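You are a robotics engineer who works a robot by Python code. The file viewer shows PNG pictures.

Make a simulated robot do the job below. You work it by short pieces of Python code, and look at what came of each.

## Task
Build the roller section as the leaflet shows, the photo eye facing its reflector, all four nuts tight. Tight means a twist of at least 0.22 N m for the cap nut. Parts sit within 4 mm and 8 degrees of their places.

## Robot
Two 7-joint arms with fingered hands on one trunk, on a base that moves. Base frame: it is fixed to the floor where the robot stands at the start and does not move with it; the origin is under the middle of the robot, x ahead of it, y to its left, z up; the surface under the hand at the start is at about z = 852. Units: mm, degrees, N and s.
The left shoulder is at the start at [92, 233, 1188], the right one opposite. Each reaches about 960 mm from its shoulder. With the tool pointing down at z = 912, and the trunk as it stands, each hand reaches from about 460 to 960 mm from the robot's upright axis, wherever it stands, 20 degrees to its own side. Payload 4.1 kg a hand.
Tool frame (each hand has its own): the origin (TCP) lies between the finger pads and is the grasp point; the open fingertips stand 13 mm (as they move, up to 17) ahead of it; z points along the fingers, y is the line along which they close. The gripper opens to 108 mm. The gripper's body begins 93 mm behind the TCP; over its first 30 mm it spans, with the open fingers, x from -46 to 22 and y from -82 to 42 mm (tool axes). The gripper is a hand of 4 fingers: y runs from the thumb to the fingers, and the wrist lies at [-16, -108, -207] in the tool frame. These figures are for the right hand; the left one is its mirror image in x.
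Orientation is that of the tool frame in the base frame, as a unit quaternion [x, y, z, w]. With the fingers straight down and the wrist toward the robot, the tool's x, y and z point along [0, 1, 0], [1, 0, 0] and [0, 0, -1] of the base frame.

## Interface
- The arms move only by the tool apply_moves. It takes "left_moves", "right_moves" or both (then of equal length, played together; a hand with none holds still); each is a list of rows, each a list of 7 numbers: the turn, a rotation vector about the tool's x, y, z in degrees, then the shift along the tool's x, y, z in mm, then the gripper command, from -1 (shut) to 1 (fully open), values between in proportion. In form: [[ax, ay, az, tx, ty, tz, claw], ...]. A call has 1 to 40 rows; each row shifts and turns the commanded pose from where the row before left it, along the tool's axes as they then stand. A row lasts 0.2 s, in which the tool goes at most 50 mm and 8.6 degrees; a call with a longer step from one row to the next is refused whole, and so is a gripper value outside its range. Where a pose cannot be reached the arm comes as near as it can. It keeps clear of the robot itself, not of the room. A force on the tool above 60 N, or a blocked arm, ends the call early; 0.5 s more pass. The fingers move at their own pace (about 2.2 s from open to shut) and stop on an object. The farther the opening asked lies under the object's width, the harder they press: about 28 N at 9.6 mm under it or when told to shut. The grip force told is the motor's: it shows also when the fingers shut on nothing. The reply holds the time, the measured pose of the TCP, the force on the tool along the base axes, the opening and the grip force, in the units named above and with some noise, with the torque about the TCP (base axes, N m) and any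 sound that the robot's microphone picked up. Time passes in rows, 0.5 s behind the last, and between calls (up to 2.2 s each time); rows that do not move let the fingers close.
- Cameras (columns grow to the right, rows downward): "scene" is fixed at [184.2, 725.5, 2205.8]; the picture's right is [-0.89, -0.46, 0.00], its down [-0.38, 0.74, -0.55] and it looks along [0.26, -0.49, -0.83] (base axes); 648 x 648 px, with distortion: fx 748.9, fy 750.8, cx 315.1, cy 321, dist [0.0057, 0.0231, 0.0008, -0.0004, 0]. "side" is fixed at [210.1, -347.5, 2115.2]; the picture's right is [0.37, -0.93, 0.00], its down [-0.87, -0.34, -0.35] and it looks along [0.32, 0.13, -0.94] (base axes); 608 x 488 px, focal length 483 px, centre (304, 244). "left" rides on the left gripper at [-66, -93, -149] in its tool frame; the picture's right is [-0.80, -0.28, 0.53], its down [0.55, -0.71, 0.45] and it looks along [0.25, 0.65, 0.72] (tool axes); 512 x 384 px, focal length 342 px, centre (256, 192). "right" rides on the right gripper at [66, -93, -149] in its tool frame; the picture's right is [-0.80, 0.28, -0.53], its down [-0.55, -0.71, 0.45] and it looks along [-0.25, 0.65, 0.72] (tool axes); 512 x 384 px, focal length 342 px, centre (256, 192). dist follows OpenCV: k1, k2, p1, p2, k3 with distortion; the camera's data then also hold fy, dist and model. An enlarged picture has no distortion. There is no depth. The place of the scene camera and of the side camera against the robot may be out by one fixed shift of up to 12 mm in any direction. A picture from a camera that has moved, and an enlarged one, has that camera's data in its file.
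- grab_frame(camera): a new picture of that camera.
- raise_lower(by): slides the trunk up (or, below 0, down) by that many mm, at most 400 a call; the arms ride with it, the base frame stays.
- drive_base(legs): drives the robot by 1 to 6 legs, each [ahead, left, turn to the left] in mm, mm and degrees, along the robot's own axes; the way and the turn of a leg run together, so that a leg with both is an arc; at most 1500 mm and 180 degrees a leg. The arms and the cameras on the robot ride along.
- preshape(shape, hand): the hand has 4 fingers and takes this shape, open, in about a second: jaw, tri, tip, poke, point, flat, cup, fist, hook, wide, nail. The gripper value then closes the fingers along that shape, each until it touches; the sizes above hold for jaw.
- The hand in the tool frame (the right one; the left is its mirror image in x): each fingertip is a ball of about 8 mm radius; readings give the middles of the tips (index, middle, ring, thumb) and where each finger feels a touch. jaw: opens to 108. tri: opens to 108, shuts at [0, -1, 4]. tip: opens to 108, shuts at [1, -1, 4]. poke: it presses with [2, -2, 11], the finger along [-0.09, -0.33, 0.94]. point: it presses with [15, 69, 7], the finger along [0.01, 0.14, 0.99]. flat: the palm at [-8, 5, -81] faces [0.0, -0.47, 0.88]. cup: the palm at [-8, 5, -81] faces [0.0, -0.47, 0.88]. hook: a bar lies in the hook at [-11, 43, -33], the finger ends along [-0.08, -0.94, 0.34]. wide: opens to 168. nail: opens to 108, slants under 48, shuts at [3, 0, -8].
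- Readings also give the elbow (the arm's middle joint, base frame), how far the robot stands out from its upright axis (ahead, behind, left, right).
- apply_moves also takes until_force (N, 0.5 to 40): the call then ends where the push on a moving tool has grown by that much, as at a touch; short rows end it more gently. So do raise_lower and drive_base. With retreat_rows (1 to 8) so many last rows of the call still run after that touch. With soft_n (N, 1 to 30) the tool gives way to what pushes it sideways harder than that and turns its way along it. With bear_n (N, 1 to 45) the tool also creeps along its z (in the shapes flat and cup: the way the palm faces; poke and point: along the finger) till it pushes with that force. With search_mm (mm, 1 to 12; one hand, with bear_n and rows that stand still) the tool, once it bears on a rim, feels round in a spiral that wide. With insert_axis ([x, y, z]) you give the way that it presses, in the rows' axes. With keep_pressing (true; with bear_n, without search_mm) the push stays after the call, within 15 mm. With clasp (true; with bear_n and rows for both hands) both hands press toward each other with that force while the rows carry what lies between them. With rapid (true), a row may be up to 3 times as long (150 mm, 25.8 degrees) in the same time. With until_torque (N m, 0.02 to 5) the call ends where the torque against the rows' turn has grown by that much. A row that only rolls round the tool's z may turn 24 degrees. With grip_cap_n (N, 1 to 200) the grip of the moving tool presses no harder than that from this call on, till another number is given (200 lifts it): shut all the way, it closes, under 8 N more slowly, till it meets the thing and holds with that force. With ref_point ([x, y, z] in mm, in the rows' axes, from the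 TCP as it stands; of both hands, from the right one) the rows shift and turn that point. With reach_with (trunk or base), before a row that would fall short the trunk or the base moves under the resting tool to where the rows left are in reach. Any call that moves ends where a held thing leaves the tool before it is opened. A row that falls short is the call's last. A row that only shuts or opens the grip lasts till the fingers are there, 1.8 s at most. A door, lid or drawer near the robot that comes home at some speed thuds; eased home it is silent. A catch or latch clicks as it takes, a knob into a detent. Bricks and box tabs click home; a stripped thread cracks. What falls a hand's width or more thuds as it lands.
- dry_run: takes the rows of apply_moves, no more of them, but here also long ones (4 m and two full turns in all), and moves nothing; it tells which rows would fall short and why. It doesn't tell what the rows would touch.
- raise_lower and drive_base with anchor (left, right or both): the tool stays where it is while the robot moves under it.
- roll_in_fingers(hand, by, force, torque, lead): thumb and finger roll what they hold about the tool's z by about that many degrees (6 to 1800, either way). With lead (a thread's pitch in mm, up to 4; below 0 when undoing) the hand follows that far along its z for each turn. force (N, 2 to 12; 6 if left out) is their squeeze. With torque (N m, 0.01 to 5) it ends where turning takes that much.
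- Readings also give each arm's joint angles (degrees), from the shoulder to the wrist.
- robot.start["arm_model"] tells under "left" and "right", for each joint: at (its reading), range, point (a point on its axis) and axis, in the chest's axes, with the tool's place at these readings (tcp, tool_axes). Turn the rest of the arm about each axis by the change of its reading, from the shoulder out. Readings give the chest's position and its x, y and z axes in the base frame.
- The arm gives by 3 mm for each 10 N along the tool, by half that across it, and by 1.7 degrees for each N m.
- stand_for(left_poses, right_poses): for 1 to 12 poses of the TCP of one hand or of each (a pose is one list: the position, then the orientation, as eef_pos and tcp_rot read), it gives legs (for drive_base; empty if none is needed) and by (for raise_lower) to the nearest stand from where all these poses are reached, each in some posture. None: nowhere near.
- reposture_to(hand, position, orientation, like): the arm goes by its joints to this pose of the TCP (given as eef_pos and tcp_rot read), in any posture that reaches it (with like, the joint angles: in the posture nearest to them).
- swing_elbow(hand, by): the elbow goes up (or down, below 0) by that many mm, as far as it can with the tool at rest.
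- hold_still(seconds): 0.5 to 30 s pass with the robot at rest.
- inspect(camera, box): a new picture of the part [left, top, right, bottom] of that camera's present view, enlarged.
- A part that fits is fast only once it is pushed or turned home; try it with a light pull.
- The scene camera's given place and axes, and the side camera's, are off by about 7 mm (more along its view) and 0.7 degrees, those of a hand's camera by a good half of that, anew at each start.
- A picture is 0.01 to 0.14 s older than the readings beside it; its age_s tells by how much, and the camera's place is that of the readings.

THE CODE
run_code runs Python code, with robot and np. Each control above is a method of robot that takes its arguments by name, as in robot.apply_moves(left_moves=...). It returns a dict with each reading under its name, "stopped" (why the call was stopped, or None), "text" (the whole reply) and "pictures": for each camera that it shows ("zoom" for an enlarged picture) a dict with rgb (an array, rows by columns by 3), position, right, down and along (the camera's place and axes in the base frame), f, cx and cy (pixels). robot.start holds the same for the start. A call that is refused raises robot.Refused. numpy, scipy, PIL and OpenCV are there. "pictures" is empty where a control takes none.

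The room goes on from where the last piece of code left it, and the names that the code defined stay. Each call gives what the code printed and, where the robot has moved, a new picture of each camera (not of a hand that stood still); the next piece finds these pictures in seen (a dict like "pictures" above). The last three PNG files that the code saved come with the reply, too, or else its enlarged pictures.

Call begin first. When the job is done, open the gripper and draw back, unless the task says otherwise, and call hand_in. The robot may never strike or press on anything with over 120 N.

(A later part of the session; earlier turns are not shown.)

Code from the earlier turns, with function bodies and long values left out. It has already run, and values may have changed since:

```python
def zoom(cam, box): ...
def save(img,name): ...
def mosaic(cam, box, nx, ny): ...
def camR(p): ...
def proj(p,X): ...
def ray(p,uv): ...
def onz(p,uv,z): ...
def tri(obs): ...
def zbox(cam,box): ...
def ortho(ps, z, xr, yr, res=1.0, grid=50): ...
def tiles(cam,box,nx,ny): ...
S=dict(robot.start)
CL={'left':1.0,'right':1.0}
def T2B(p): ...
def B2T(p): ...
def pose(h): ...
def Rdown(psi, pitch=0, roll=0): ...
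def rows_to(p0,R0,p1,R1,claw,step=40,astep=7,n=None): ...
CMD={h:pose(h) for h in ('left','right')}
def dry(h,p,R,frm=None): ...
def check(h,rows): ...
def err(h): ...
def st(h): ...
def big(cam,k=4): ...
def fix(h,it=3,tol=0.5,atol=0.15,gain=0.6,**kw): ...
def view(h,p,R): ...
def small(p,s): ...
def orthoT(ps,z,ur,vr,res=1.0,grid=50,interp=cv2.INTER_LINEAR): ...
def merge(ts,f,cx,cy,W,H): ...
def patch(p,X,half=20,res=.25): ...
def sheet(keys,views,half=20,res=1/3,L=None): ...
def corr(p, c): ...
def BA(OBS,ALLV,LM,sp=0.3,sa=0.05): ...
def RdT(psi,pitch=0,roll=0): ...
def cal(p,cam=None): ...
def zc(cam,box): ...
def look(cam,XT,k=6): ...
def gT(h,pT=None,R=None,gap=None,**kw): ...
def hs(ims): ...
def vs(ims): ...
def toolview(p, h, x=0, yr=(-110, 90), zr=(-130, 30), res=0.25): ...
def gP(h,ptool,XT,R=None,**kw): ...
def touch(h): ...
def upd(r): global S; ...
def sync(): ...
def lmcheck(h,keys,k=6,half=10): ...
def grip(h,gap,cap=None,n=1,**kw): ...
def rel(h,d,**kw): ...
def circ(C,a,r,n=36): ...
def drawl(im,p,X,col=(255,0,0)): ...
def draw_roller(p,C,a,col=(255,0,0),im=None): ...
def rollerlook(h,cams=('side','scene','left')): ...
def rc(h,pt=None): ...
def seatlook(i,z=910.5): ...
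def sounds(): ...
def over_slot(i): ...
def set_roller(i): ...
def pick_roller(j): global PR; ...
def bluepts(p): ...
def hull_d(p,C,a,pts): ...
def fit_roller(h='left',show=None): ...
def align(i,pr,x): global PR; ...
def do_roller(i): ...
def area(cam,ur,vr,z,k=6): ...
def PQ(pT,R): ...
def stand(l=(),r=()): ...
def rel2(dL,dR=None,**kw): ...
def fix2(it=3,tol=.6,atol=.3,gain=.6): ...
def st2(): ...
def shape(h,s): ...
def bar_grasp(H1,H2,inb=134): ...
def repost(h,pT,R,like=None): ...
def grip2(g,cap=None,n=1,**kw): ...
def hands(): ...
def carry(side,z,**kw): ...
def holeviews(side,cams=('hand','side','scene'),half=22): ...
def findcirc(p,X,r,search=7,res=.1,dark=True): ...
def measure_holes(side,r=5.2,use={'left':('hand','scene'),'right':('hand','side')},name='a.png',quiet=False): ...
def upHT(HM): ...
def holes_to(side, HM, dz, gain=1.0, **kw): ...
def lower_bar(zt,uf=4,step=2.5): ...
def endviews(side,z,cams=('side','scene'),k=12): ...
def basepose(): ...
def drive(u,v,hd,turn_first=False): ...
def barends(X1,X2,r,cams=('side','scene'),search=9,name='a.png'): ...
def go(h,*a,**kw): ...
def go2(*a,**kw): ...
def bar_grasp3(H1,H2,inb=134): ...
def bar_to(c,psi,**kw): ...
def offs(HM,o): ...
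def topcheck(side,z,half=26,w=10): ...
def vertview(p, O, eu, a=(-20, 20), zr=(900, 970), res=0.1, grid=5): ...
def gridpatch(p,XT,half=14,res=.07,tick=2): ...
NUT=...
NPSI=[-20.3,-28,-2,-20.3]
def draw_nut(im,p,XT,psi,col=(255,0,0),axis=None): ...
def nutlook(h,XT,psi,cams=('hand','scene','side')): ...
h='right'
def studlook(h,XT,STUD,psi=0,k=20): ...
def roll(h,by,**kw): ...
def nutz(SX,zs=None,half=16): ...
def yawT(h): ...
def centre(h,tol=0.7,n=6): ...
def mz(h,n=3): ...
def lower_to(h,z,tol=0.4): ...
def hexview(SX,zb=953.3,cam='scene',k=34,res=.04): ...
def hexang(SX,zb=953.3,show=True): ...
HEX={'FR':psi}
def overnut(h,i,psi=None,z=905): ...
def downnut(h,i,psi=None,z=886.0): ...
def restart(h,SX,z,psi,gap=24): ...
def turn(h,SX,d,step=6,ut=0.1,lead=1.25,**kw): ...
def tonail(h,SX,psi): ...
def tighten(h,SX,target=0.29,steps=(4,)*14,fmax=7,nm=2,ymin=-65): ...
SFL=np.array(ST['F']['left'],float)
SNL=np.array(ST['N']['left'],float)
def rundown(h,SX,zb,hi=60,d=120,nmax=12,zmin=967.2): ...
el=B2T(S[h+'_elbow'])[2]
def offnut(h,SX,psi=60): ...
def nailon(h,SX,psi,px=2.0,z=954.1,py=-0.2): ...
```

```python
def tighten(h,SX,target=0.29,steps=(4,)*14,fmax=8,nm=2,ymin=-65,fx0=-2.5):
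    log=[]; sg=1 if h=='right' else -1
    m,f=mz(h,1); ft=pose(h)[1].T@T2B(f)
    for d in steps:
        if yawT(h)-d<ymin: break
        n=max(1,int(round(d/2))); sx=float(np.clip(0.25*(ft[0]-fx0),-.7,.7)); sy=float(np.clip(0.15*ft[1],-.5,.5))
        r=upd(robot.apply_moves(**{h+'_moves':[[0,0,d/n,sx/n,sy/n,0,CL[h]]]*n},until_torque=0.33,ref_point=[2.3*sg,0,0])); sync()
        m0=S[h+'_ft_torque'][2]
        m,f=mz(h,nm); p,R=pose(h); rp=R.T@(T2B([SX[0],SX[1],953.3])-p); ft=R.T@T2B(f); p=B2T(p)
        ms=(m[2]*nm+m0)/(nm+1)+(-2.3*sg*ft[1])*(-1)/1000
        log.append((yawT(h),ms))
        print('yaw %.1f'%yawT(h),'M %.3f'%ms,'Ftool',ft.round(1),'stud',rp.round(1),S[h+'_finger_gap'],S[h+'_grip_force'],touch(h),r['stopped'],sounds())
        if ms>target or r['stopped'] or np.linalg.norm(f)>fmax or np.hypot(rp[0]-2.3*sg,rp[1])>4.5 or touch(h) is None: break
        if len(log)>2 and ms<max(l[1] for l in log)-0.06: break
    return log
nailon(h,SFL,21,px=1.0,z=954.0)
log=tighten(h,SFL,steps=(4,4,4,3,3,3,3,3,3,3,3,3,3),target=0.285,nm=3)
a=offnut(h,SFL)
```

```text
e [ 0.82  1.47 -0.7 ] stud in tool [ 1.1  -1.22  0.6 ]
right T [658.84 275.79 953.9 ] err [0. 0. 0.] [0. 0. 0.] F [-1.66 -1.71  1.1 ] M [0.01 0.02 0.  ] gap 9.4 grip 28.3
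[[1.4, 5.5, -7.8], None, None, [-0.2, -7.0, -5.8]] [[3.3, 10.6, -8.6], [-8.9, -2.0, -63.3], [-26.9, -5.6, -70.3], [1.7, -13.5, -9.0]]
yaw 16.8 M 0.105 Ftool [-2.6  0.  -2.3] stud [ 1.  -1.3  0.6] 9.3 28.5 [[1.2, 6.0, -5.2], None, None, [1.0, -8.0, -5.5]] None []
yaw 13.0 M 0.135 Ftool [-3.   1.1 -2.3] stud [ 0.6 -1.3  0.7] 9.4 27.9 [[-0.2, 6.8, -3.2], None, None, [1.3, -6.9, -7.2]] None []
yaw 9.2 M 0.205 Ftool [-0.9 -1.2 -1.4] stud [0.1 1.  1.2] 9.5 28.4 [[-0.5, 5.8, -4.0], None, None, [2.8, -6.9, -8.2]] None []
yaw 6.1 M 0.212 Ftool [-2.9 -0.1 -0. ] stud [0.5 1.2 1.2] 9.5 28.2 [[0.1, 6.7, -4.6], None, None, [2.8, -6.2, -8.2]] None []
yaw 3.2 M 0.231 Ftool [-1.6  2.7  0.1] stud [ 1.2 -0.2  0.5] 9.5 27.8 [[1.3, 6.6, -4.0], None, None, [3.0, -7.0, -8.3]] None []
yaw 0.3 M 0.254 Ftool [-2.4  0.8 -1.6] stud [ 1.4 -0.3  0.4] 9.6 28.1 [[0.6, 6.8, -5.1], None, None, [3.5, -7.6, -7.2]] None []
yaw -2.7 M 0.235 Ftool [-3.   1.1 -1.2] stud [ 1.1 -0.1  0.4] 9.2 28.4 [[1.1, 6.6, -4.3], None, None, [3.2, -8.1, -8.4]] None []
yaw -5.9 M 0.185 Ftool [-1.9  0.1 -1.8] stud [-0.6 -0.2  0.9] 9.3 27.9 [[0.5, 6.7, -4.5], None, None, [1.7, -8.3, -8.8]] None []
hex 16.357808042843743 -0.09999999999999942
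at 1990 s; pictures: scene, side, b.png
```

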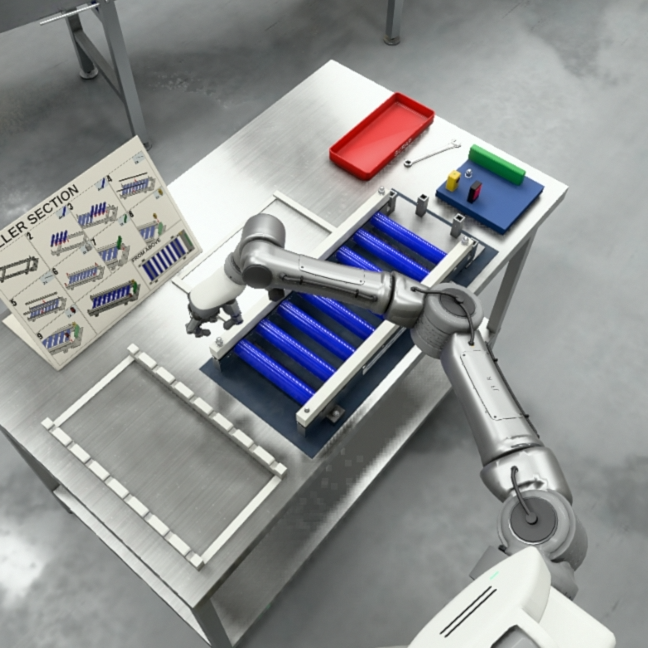

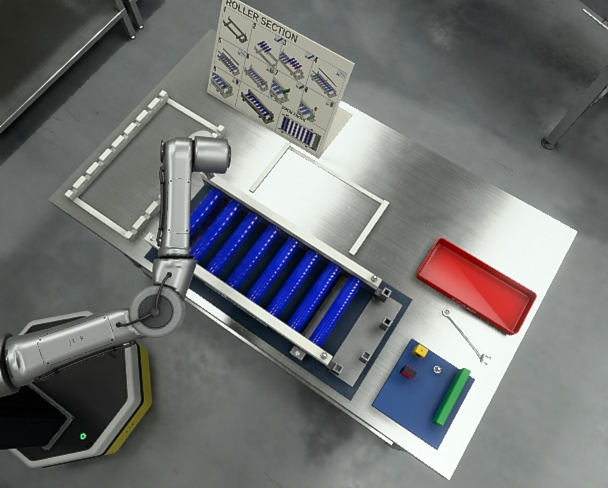

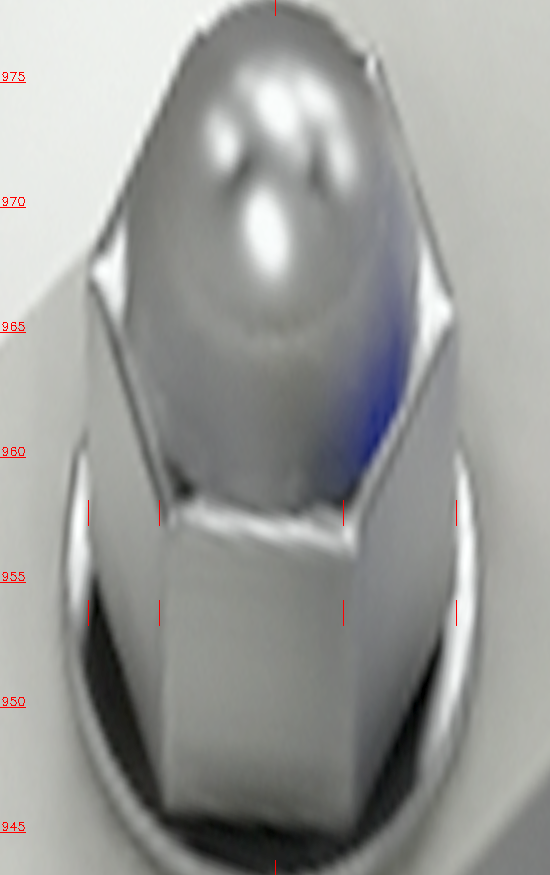

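```python
def nailpos(h,SX,psi,px=2.0,z=954.1,py=-0.2):
    sg=1 if h=='right' else -1
    P=np.array([sg*px,py,0])
    gP(h,P,[SX[0],SX[1],983],RdT(psi),gap=21,step=15); centre(h)
    gP(h,P,[SX[0],SX[1],z+1.5],RdT(psi),step=3,until_force=3)
    CMD[h]=(T2B([SX[0],SX[1],z+0.3])-RdT(psi)@P,RdT(psi)); e=centre(h,0.7,5); return e
print(nailpos(h,SFL,21,px=1.6))
for k in range(6):
    grip(h,0,cap=200,n=3); print(S[h+'_finger_gap'],S[h+'_grip_force'],touch(h),S[h+'_fingertips'][0],S[h+'_fingertips'][3],B2T(S[h+'_wrist_force']).round(1))
    if S[h+'_finger_gap']<6.9: break
    if k<5: grip(h,20-k%3)
sync(); st(h)
```

```text
[ 1.3   0.34 -1.3 ]
11.4 28.5 [[5.3, 11.9, 0.6], None, None, [1.1, -8.3, -6.7]] [2.1, 15.1, -6.9] [0.3, -12.2, -9.6] [ 0.8 -2.4 -0.3]
11.0 27.7 [[3.0, 5.9, -8.6], None, None, [1.6, -7.6, -6.3]] [4.6, 10.5, -8.5] [2.0, -12.8, -8.8] [-1.8 -2.4  0.8]
7.9 27.8 [[3.9, 6.8, -2.1], None, None, [-0.4, -7.7, -6.3]] [3.2, 11.2, -8.0] [0.2, -13.0, -9.1] [-1.4 -1.5 -0.5]
9.3 27.7 [[2.1, 5.5, -6.9], None, None, [0.8, -6.7, -6.1]] [2.5, 10.1, -9.2] [0.8, -13.1, -8.5] [-1.3 -1.3 -0.3]
9.8 28.5 [[2.6, 5.0, -7.2], None, None, [1.2, -6.6, -6.7]] [3.1, 10.2, -8.7] [1.6, -13.0, -8.5] [-1.5 -1.8  0.1]
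10.1 28.2 [[2.2, 6.1, -7.1], None, None, [1.3, -7.4, -6.0]] [3.0, 9.7, -8.0] [0.6, -13.5, -9.2] [-0.1 -2.5  0.4]
right T [658.93 274.48 953.3 ] err [0. 0. 0.] [0. 0. 0.] F [-0.15 -2.5   0.4 ] M [-0.02  0.01  0.04] gap 10.1 grip 28.2
at 2019 s; pictures: scene, right, side
```

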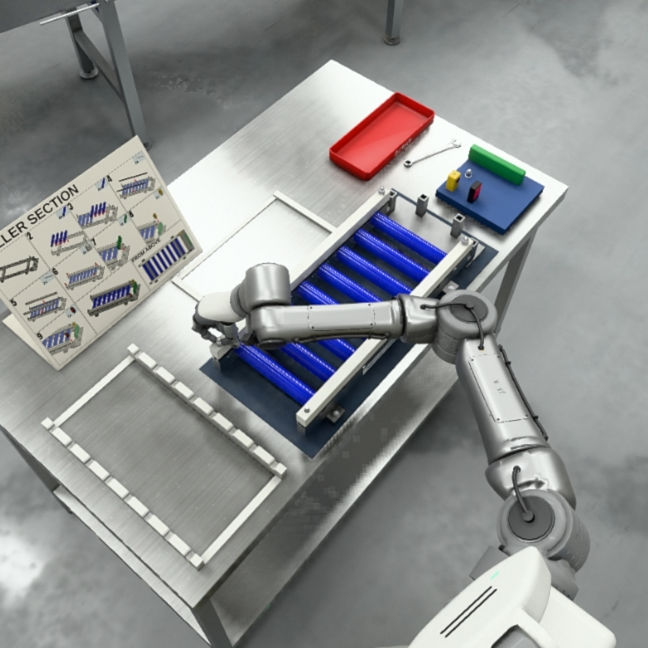

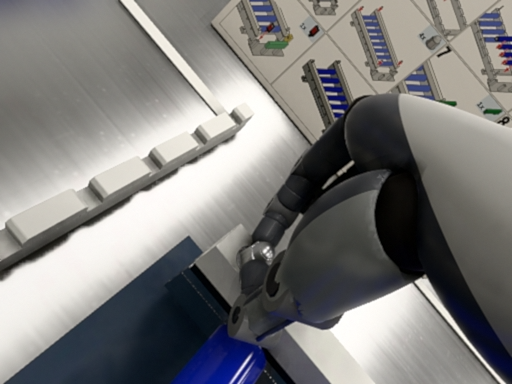

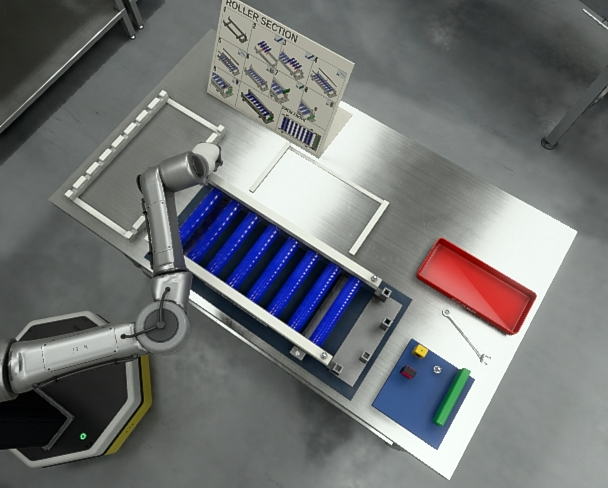

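```python
log=tighten(h,SFL,steps=(5,5,4,3,3,3,3,3,3,3,3,3),target=0.285,nm=3,fx0=-1.5)
a=offnut(h,SFL)
nailon(h,SFL,80,px=1.8,z=954.0)
log=tighten(h,SFL,steps=(5,5,4,3,3,3,3,3,3,3,3,3),target=0.285,nm=3,fx0=-1.5)
a=offnut(h,SFL)
```

```text
yaw 15.9 M 0.084 Ftool [-2.7 -0.1 -0.3] stud [ 2.1 -1.1  0. ] 10.2 28.2 [[1.0, 6.6, -6.2], None, None, [1.1, -6.7, -7.4]] None []
yaw 11.2 M 0.144 Ftool [-2.7  0.9 -0.2] stud [ 1.7 -1.   0.2] 10.0 27.8 [[0.9, 5.9, -4.2], None, None, [2.2, -7.0, -9.1]] None []
yaw 7.4 M 0.207 Ftool [-2.7 -0.1 -0.2] stud [ 2.1 -1.1  0.2] 10.2 28.1 [[0.8, 6.7, -5.3], None, None, [2.7, -7.5, -8.0]] None []
yaw 4.1 M 0.197 Ftool [-1.6 -1.3  0.1] stud [ 2.  -1.9  2.3] 10.2 27.9 [[0.8, 5.6, -6.0], None, None, [2.7, -8.0, -7.1]] None []
yaw 1.1 M 0.237 Ftool [-0.3  1.2  0.1] stud [ 2.4 -1.9  2.5] 9.8 28.0 [[2.2, 5.9, -6.9], None, None, [2.8, -7.7, -7.7]] None []
yaw -1.8 M 0.216 Ftool [-2.7  1.5  0.1] stud [ 3.1 -1.1  0.8] 9.7 28.5 [[1.9, 6.1, -7.2], None, None, [4.0, -7.9, -6.3]] None []
yaw -5.3 M 0.128 Ftool [-3.7  2.5 -0. ] stud [ 2.2 -0.8  0.5] 9.0 28.1 [[3.3, 6.2, -8.6], None, None, [3.2, -7.5, -6.0]] None []
hex 17.107808042843743 -0.09999999999999942
e [ 0.22 -0.36  0.3 ] stud in tool [-2.21 -0.8   0.79]
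right T [655.26 277.54 954.1 ] err [0. 0. 0.] [0. 0. 0.] F [-10.82   2.45   1.9 ] M [0.12 0.11 0.16] gap 9.0 grip 28.2
[[2.5, 7.7, -1.1], None, None, [-0.8, -5.9, -3.9]] [[3.9, 11.7, -7.0], [-9.4, -2.3, -63.0], [-27.6, -4.2, -71.3], [2.1, -12.2, -9.3]]
yaw 75.8 M 0.245 Ftool [11.7  0.1 -2.6] stud [-2.7 -0.8  0.8] 8.6 27.8 [[0.2, 8.5, -0.9], None, None, [-0.1, -7.1, -5.9]] None []
hex 16.357808042843743 -0.09999999999999942
at 2060 s; pictures: scene, right, side, b.png
```

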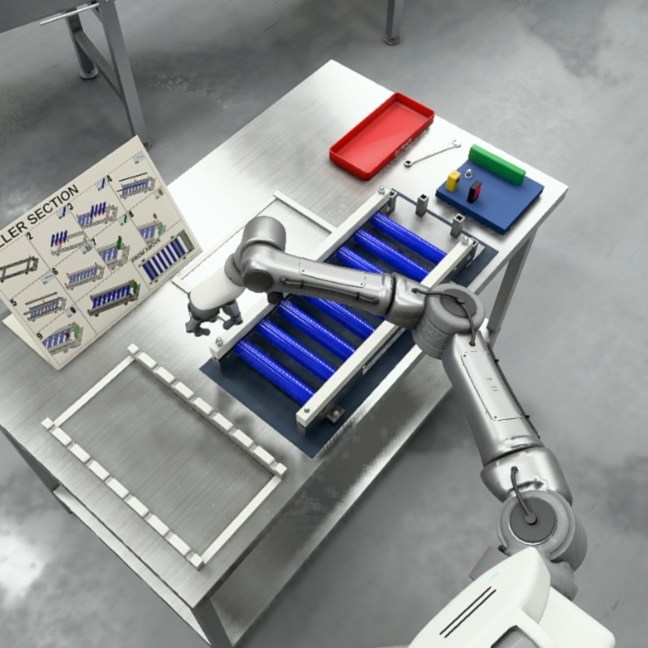

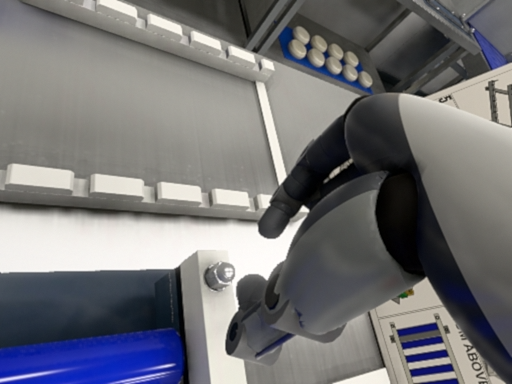

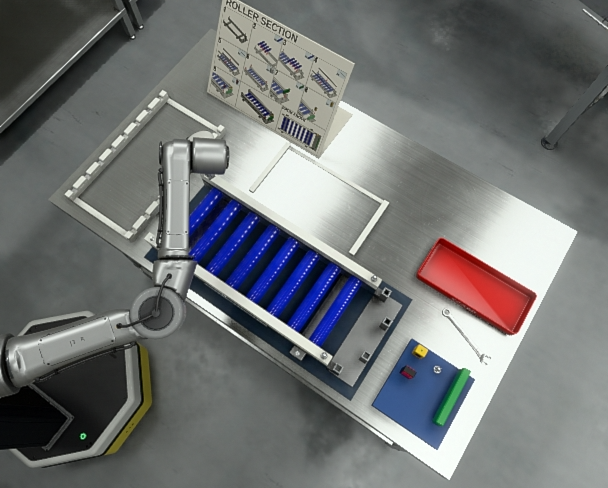

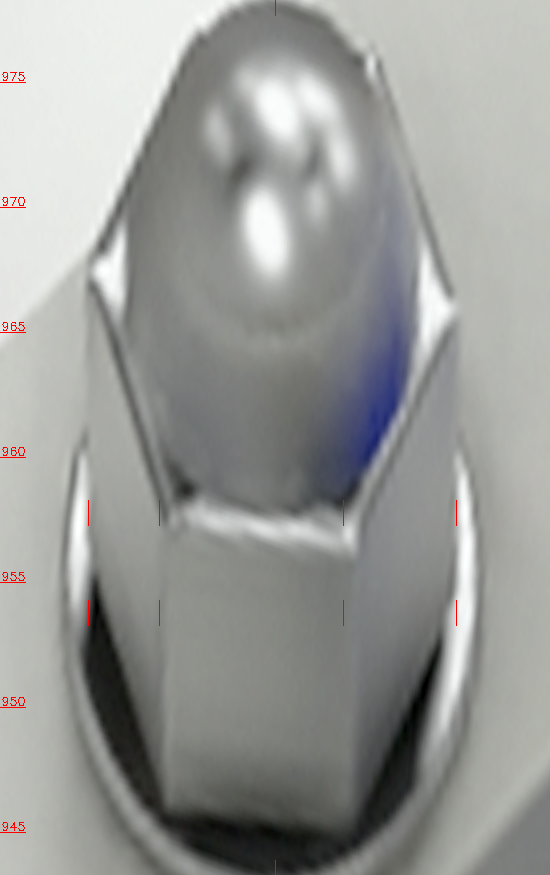

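```python
HEX['FL']=a
gT(h,[600,276,1030],RdT(0),astep=8); shape(h,'tip'); grip(h,25)
print(S['right_joint angles'],B2T(S['right_elbow']))
drive(-120,10,0)
i=3
gP(h,[0.5,-0.3,0],[NUT[i][0],NUT[i][1],1010],RdT(NPSI[i]),step=35)
ps=cal(robot.grab_frame(camera='scene')['pictures']['scene'],'scene')
save(hs([orthoT(look('scene',[540,-490,890],6),910,(440,640),(-590,-390),.3,20)]),'c.png')
overnut(h,i,z=925)
save(nutlook(h,NUT[i],NPSI[i]),'a.png')
```

```text
[67.2, 62.3, -55.5, 110.0, 55.2, -79.4, 63.4] [ 250.01   23.65 1161.8 ]
None [-120.81    8.42    0.16] []
[-0.22  0.27 -0.6 ] [47.4, 77.9, -52.4, 99.3, 53.3, -62.0, 61.8] [ 133.74 -575.36 1143.6 ]
at 2075 s; pictures: scene, right, left, side, c.png, a.png
```

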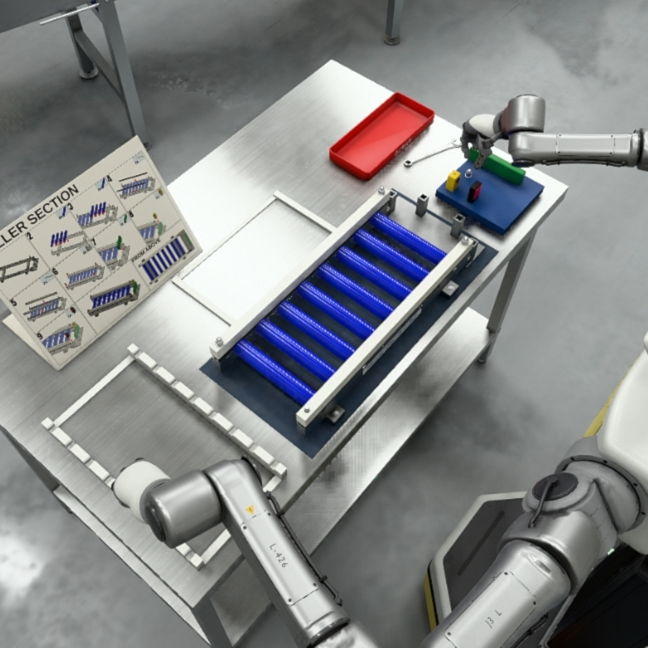

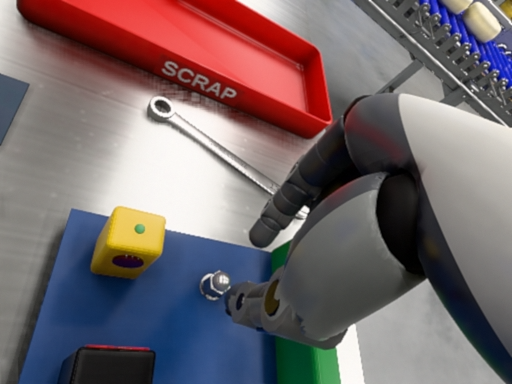

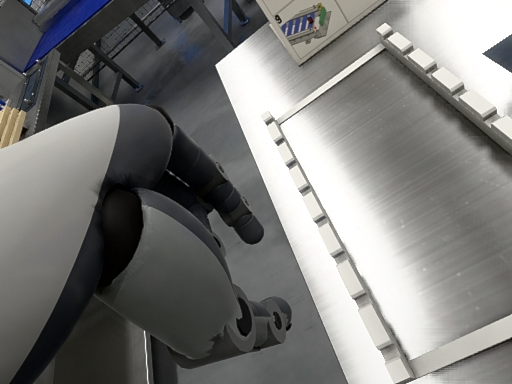

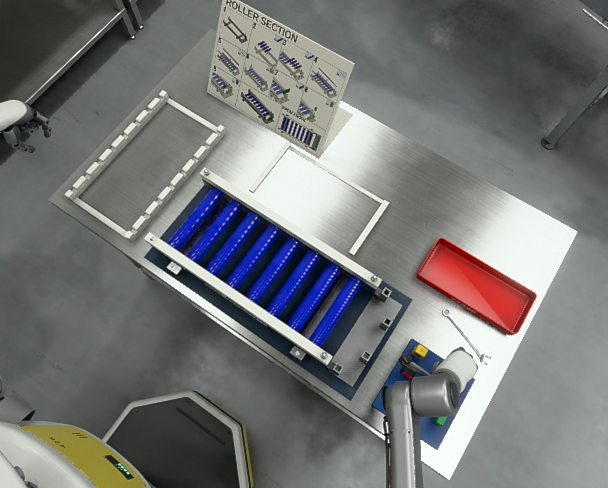

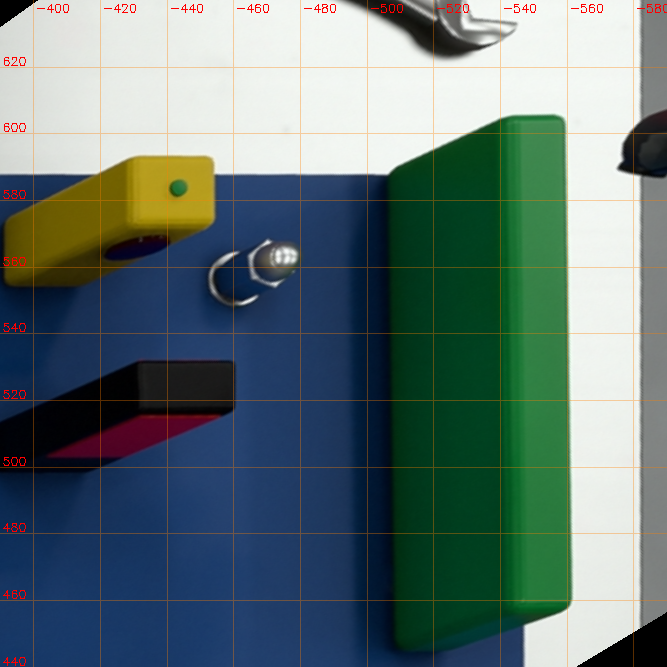

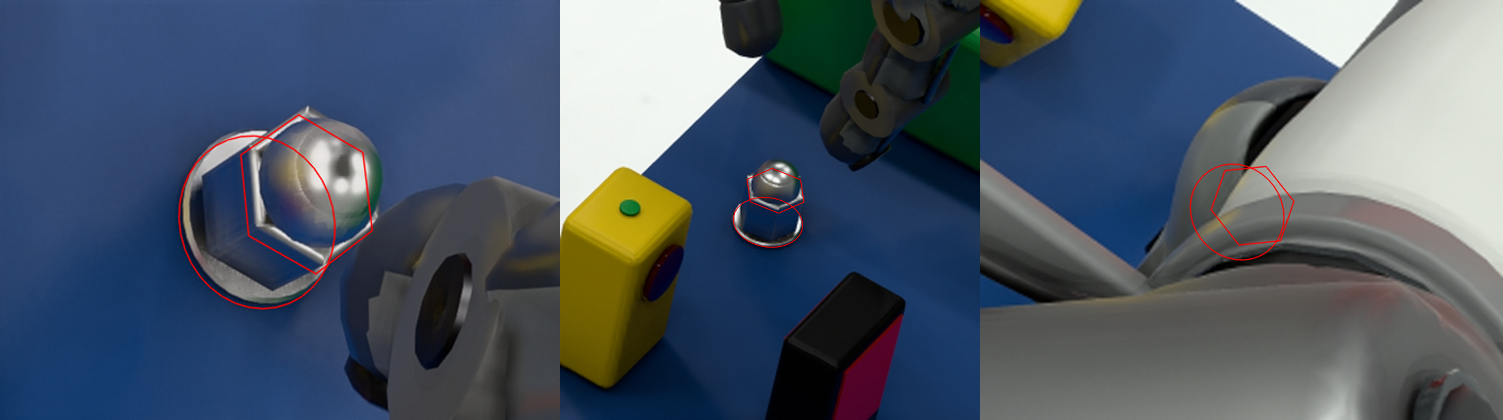

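```python
downnut(h,i)
a=nutlook(h,NUT[i],NPSI[i])
grip(h,0,cap=8); upd(robot.hold_still(seconds=0.5)); st(h); print(touch(h))
p,R=pose(h); PN=R.T@(T2B(NUT[i])-p); print('PN',PN)
b=nutlook(h,NUT[i],NPSI[i])
rel(h,[0,0,24],step=6); print(touch(h))
p,R=pose(h); X=B2T(p+R@PN)
save(vs([a,b,nutlook(h,X,NPSI[i])]),'a.png')
```

```text
[ 0.18 -0.15  0.3 ]
right T [ 571.89 -495.62  886.3 ] err [ 0.18 -0.15  0.3 ] [0.1  0.24 0.14] F [0.06 0.63 0.3 ] M [0.   0.03 0.02] gap 24.7 grip 0.1
None
right T [ 571.71 -495.77  886.  ] err [ 0.01 -0.29  0.  ] [0.1  0.24 0.14] F [-0.62 -0.45 -0.9 ] M [-0.02  0.02  0.01] gap 11.8 grip 8.0
[[1.5, 8.2, 4.8], None, None, [-0.4, -5.5, 2.7]]
PN [ 0.77 -0.34 13.7 ]
[[1.3, 9.0, 3.6], None, None, [0.2, -5.9, 3.2]]
at 2083 s; pictures: scene, right, side, a.png
```

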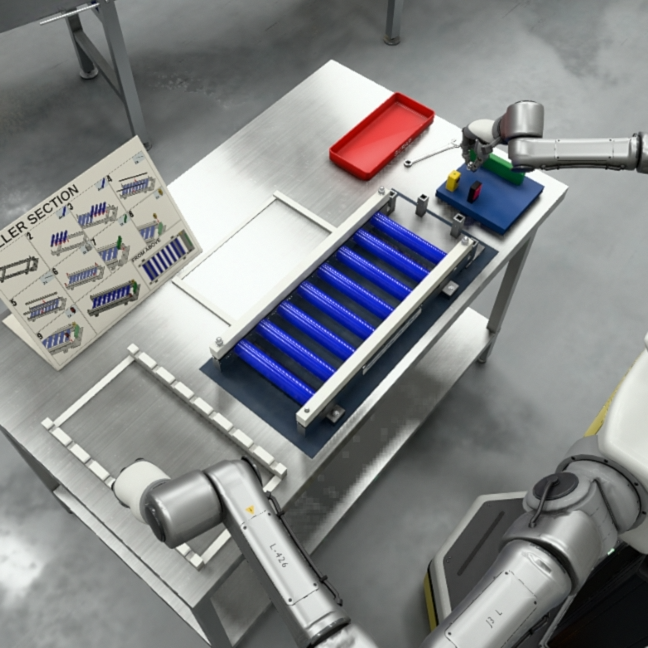

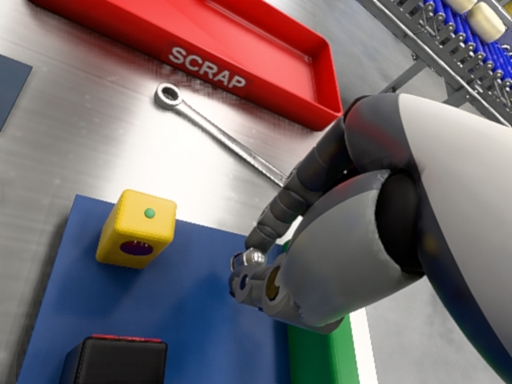

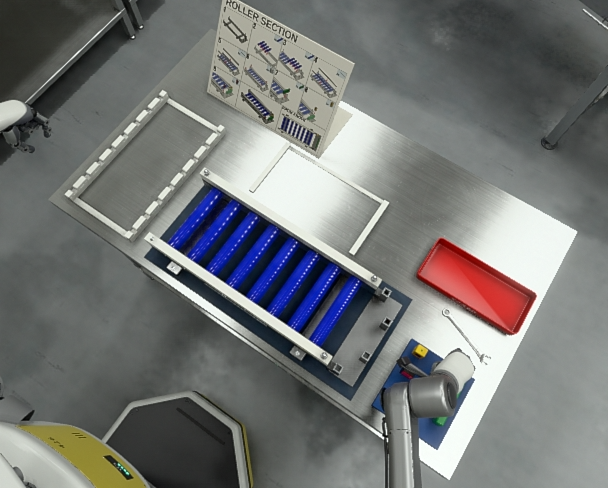

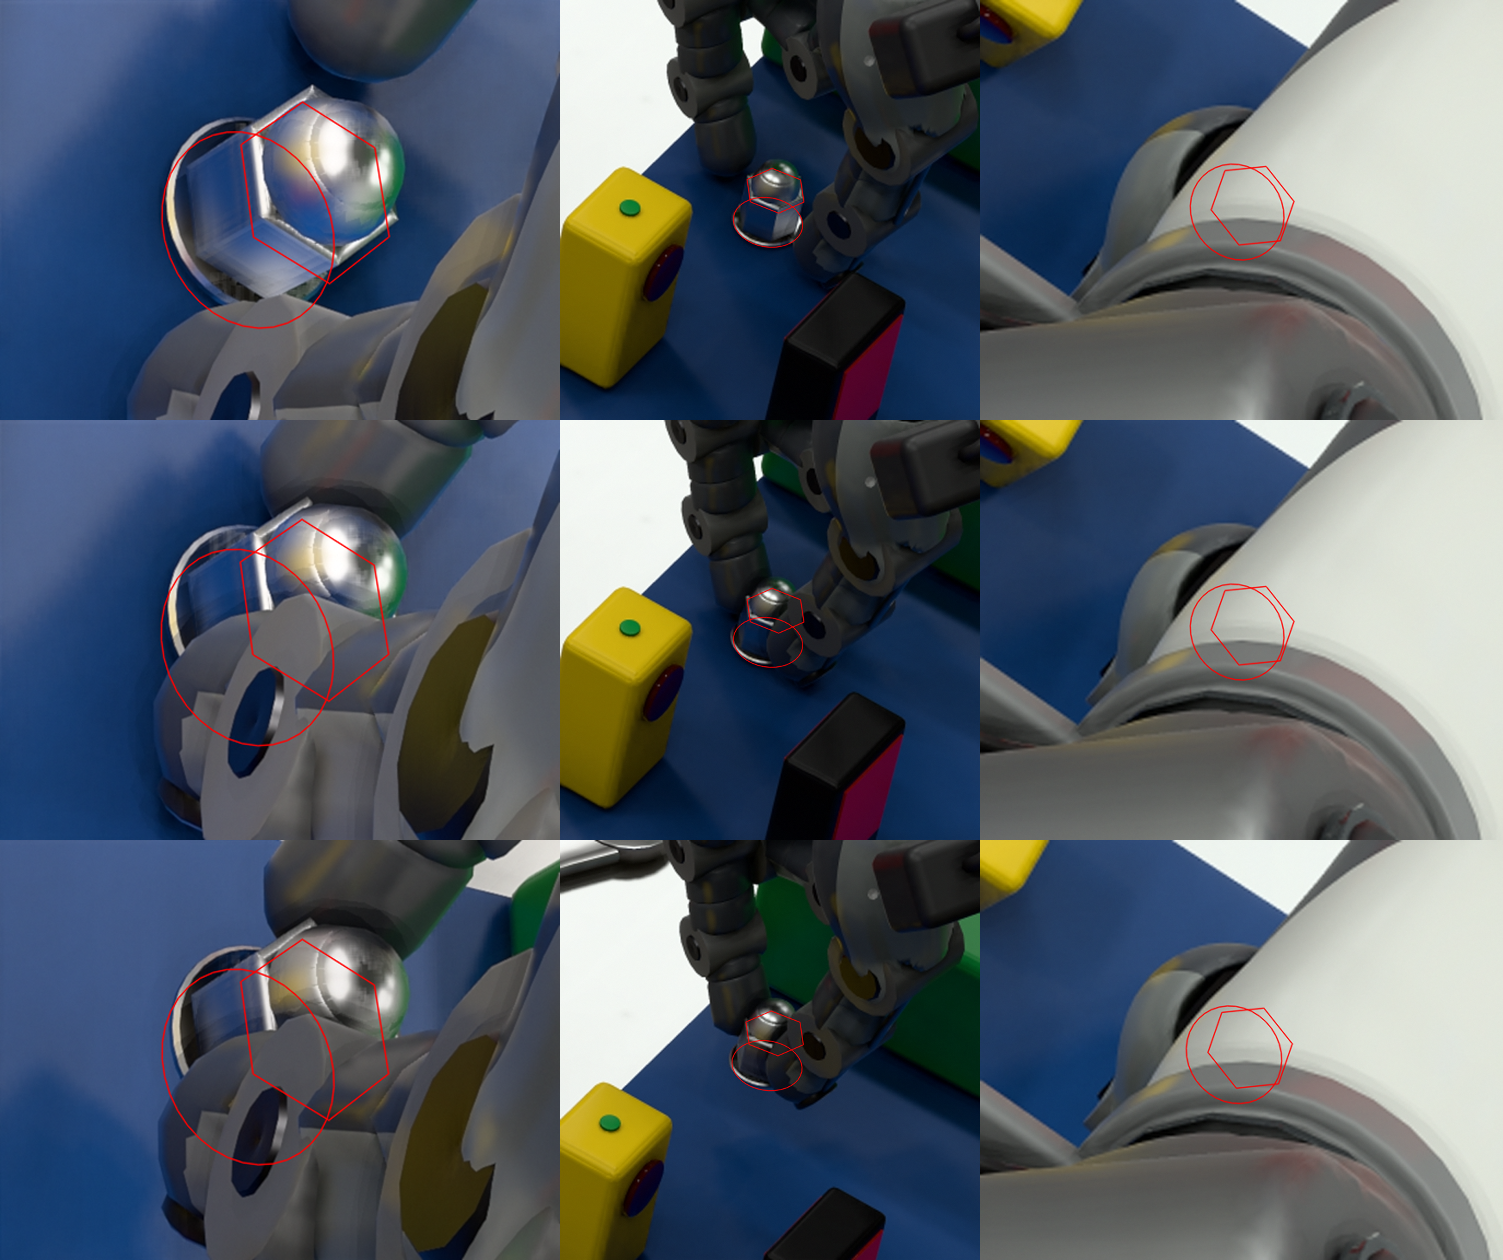

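```python
PN=np.array([0.8,0.9,13.5])
rel(h,[0,0,110],step=20)
gP(h,PN,[500,-247,1010],RdT(0),step=25); print(touch(h),basepose())
drive(-140,530,0); print(touch(h)); st(h)
gP(h,PN,[SNL[0],SNL[1],990],RdT(35),step=20)
gP(h,PN,[SNL[0],SNL[1],969],RdT(35),step=6)
print(centre(h,0.6)); st(h); print(touch(h), S['right_joint angles'],B2T(S['right_elbow']))
p,R=pose(h); X=B2T(p+R@PN); print(X)
save(studlook(h,X,SNL,psi=35,k=24),'a.png')
```

```text
[[1.1, 8.3, 3.4], None, None, [0.6, -5.3, 3.2]] [-120.73    8.54    0.16]
None [-135.73  522.08   -0.34] []
[[1.4, 7.6, 4.2], None, None, [0.9, -4.5, 2.9]]
right T [ 480.01  262.96 1022.8 ] err [0. 0. 0.] [0. 0. 0.] F [ 0.13  0.34 -0.2 ] M [0.   0.   0.01] gap 11.4 grip 8.5
[-0.69  0.98 -1.7 ]
right T [431.03 276.19 980.8 ] err [-0.69  0.98 -1.7 ] [-0.09  0.4   0.04] F [-0.14 -0.75  0.  ] M [ 0.01 -0.02  0.02] gap 11.3 grip 8.2
[[0.8, 7.7, 4.0], None, None, [0.2, -4.6, 2.7]] [52.4, 78.2, -49.6, 131.3, 69.2, -59.0, 33.9] [ 120.11  -52.07 1166.6 ]
[431.21 277.34 967.3 ]
at 2099 s; pictures: scene, right, left, side, a.png
```

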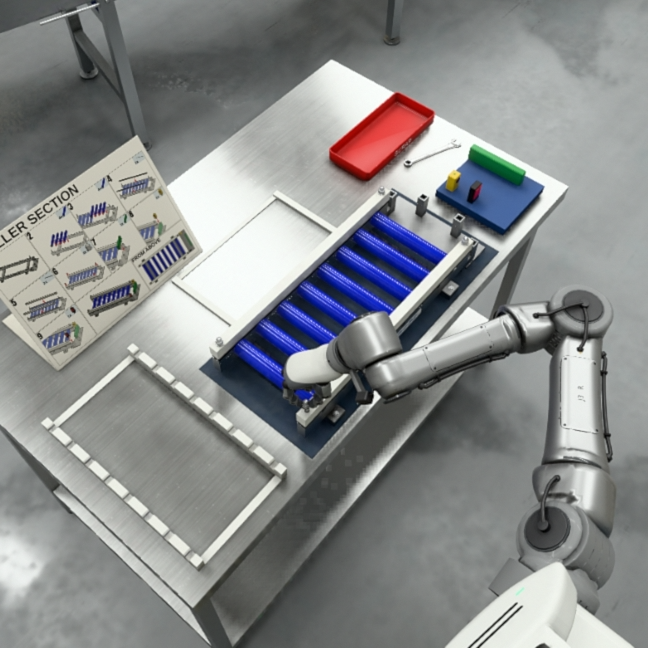

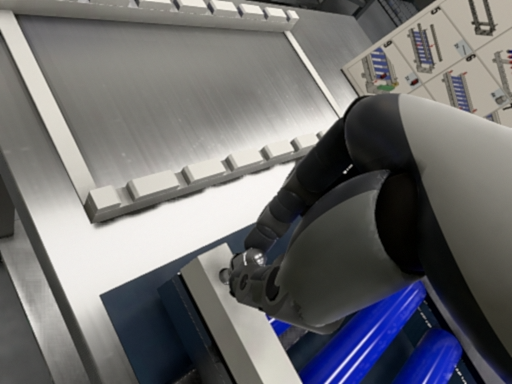

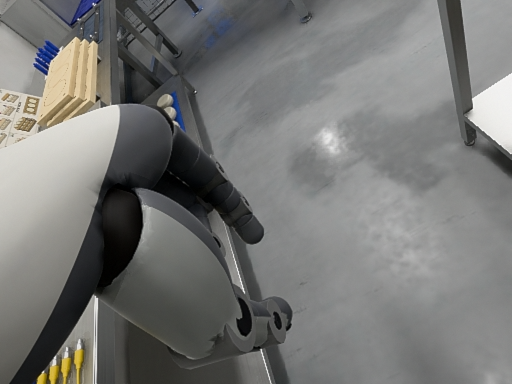

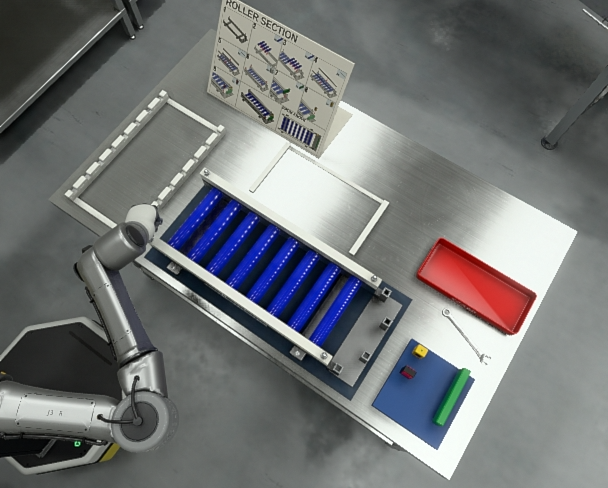

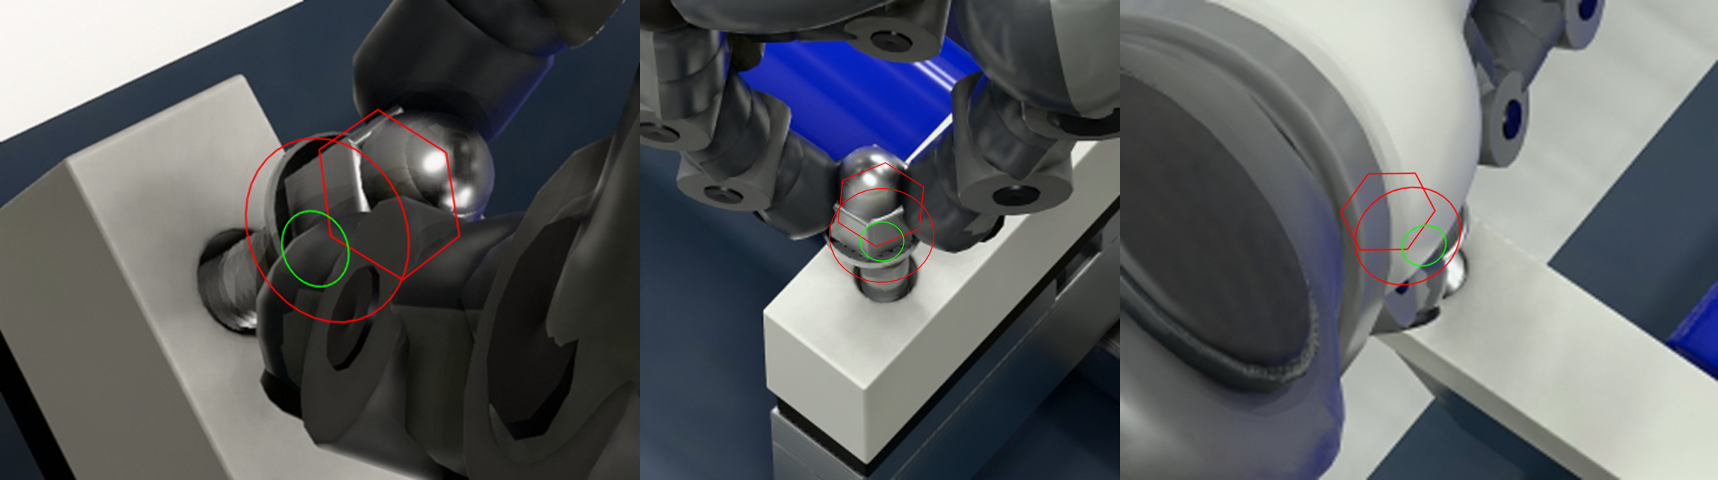

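```python
PN=np.array([-0.5,2.0,12.4])
gP(h,PN,[SNL[0],SNL[1],967],RdT(35),step=1.5)
print(centre(h,0.6)); st(h); print(touch(h))
p,R=pose(h); X=B2T(p+R@PN); print(X)
save(studlook(h,X,SNL,psi=35,k=24),'a.png')
```

```text
[-0.98  0.51 -0.1 ]
right T [429.09 276.15 979.3 ] err [-0.98  0.51 -0.1 ] [-0.02 -0.36  0.2 ] F [ 0.04 -0.19  0.  ] M [-0.01  0.02 -0.02] gap 11.3 grip 8.2
[[0.3, 8.0, 3.8], None, None, [0.5, -4.7, 2.9]]
[431.09 276.9  966.91]
at 2103 s; pictures: scene, side, a.png
```

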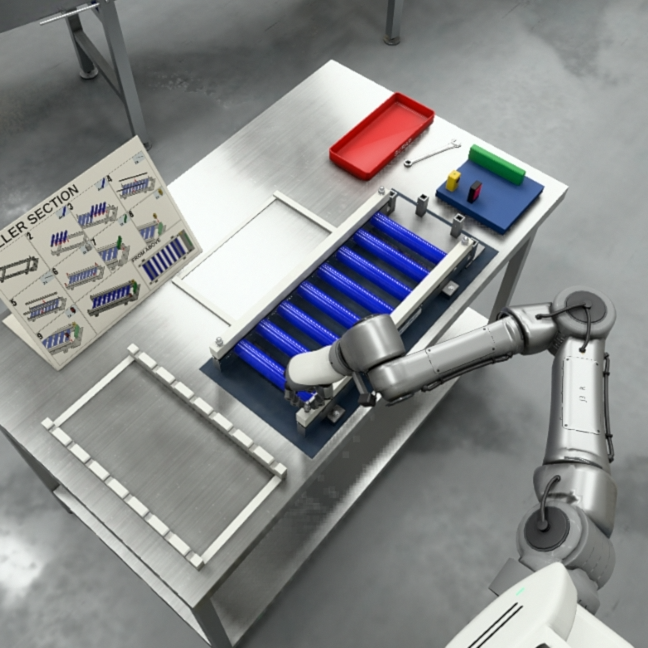

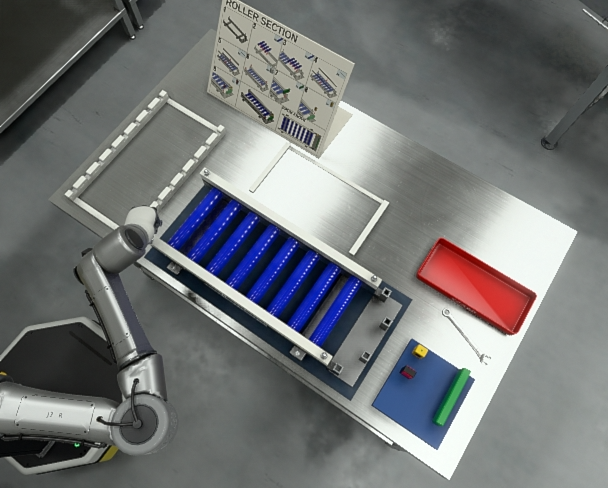

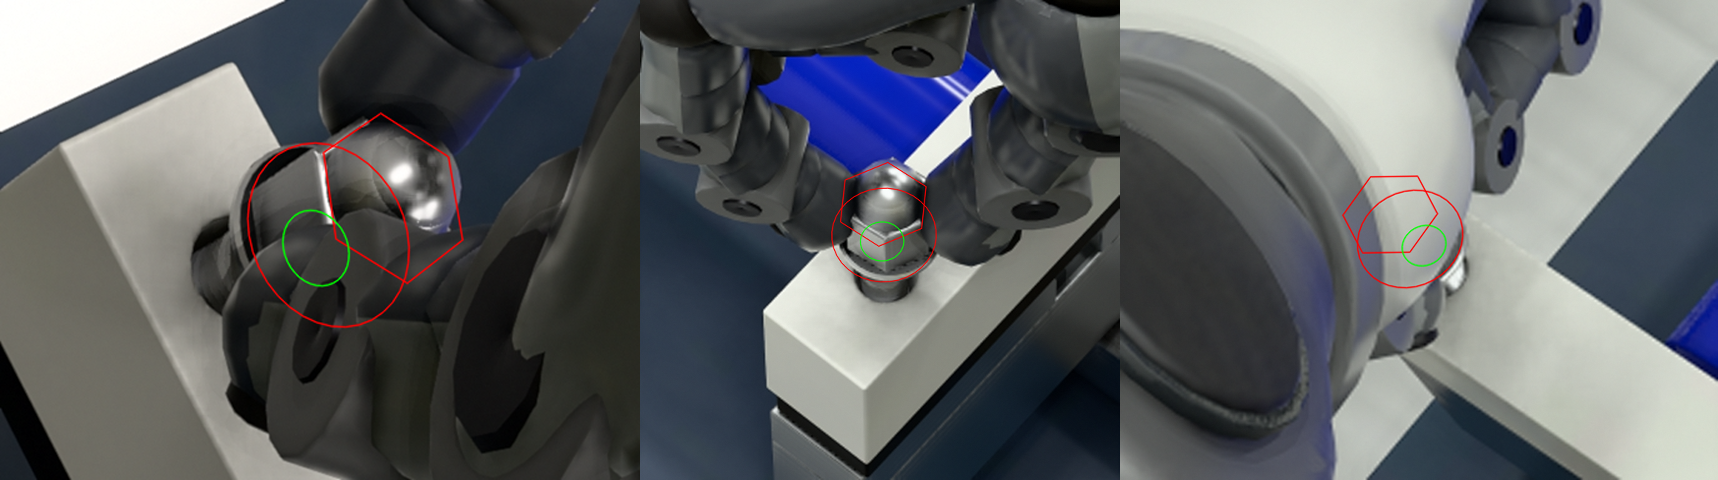

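```python
sync(); rel(h,[0.9,0.1,-1.0],still=1)
p,R=pose(h); X=B2T(p+R@PN); print(X)
a=studlook(h,X,SNL,psi=35,k=24)
r=rel(h,[0,0,-9.5],step=1,until_force=2.5)
st(h); print(touch(h))
p,R=pose(h); X=B2T(p+R@PN); print(X)
save(vs([a,studlook(h,X,SNL,psi=35,k=24)]),'a.png')
```

```text
[432.58 278.   966.21]
STOPPED: stopped in row 9 (right hand): the force on the tool changed by as much as was asked; the commanded pose now lies on the row's line, as far along as the tool got
right T [430.62 276.2  971.5 ] err [0. 0. 0.] [0. 0. 0.] F [-1.18  0.24 -0.7 ] M [ 0.03  0.01 -0.01] gap 11.3 grip 8.2
[[0.7, 6.9, 3.8], None, None, [1.4, -6.8, 3.8]]
[432.63 276.88 959.11]
at 2106 s; pictures: scene, right, side, a.png
```

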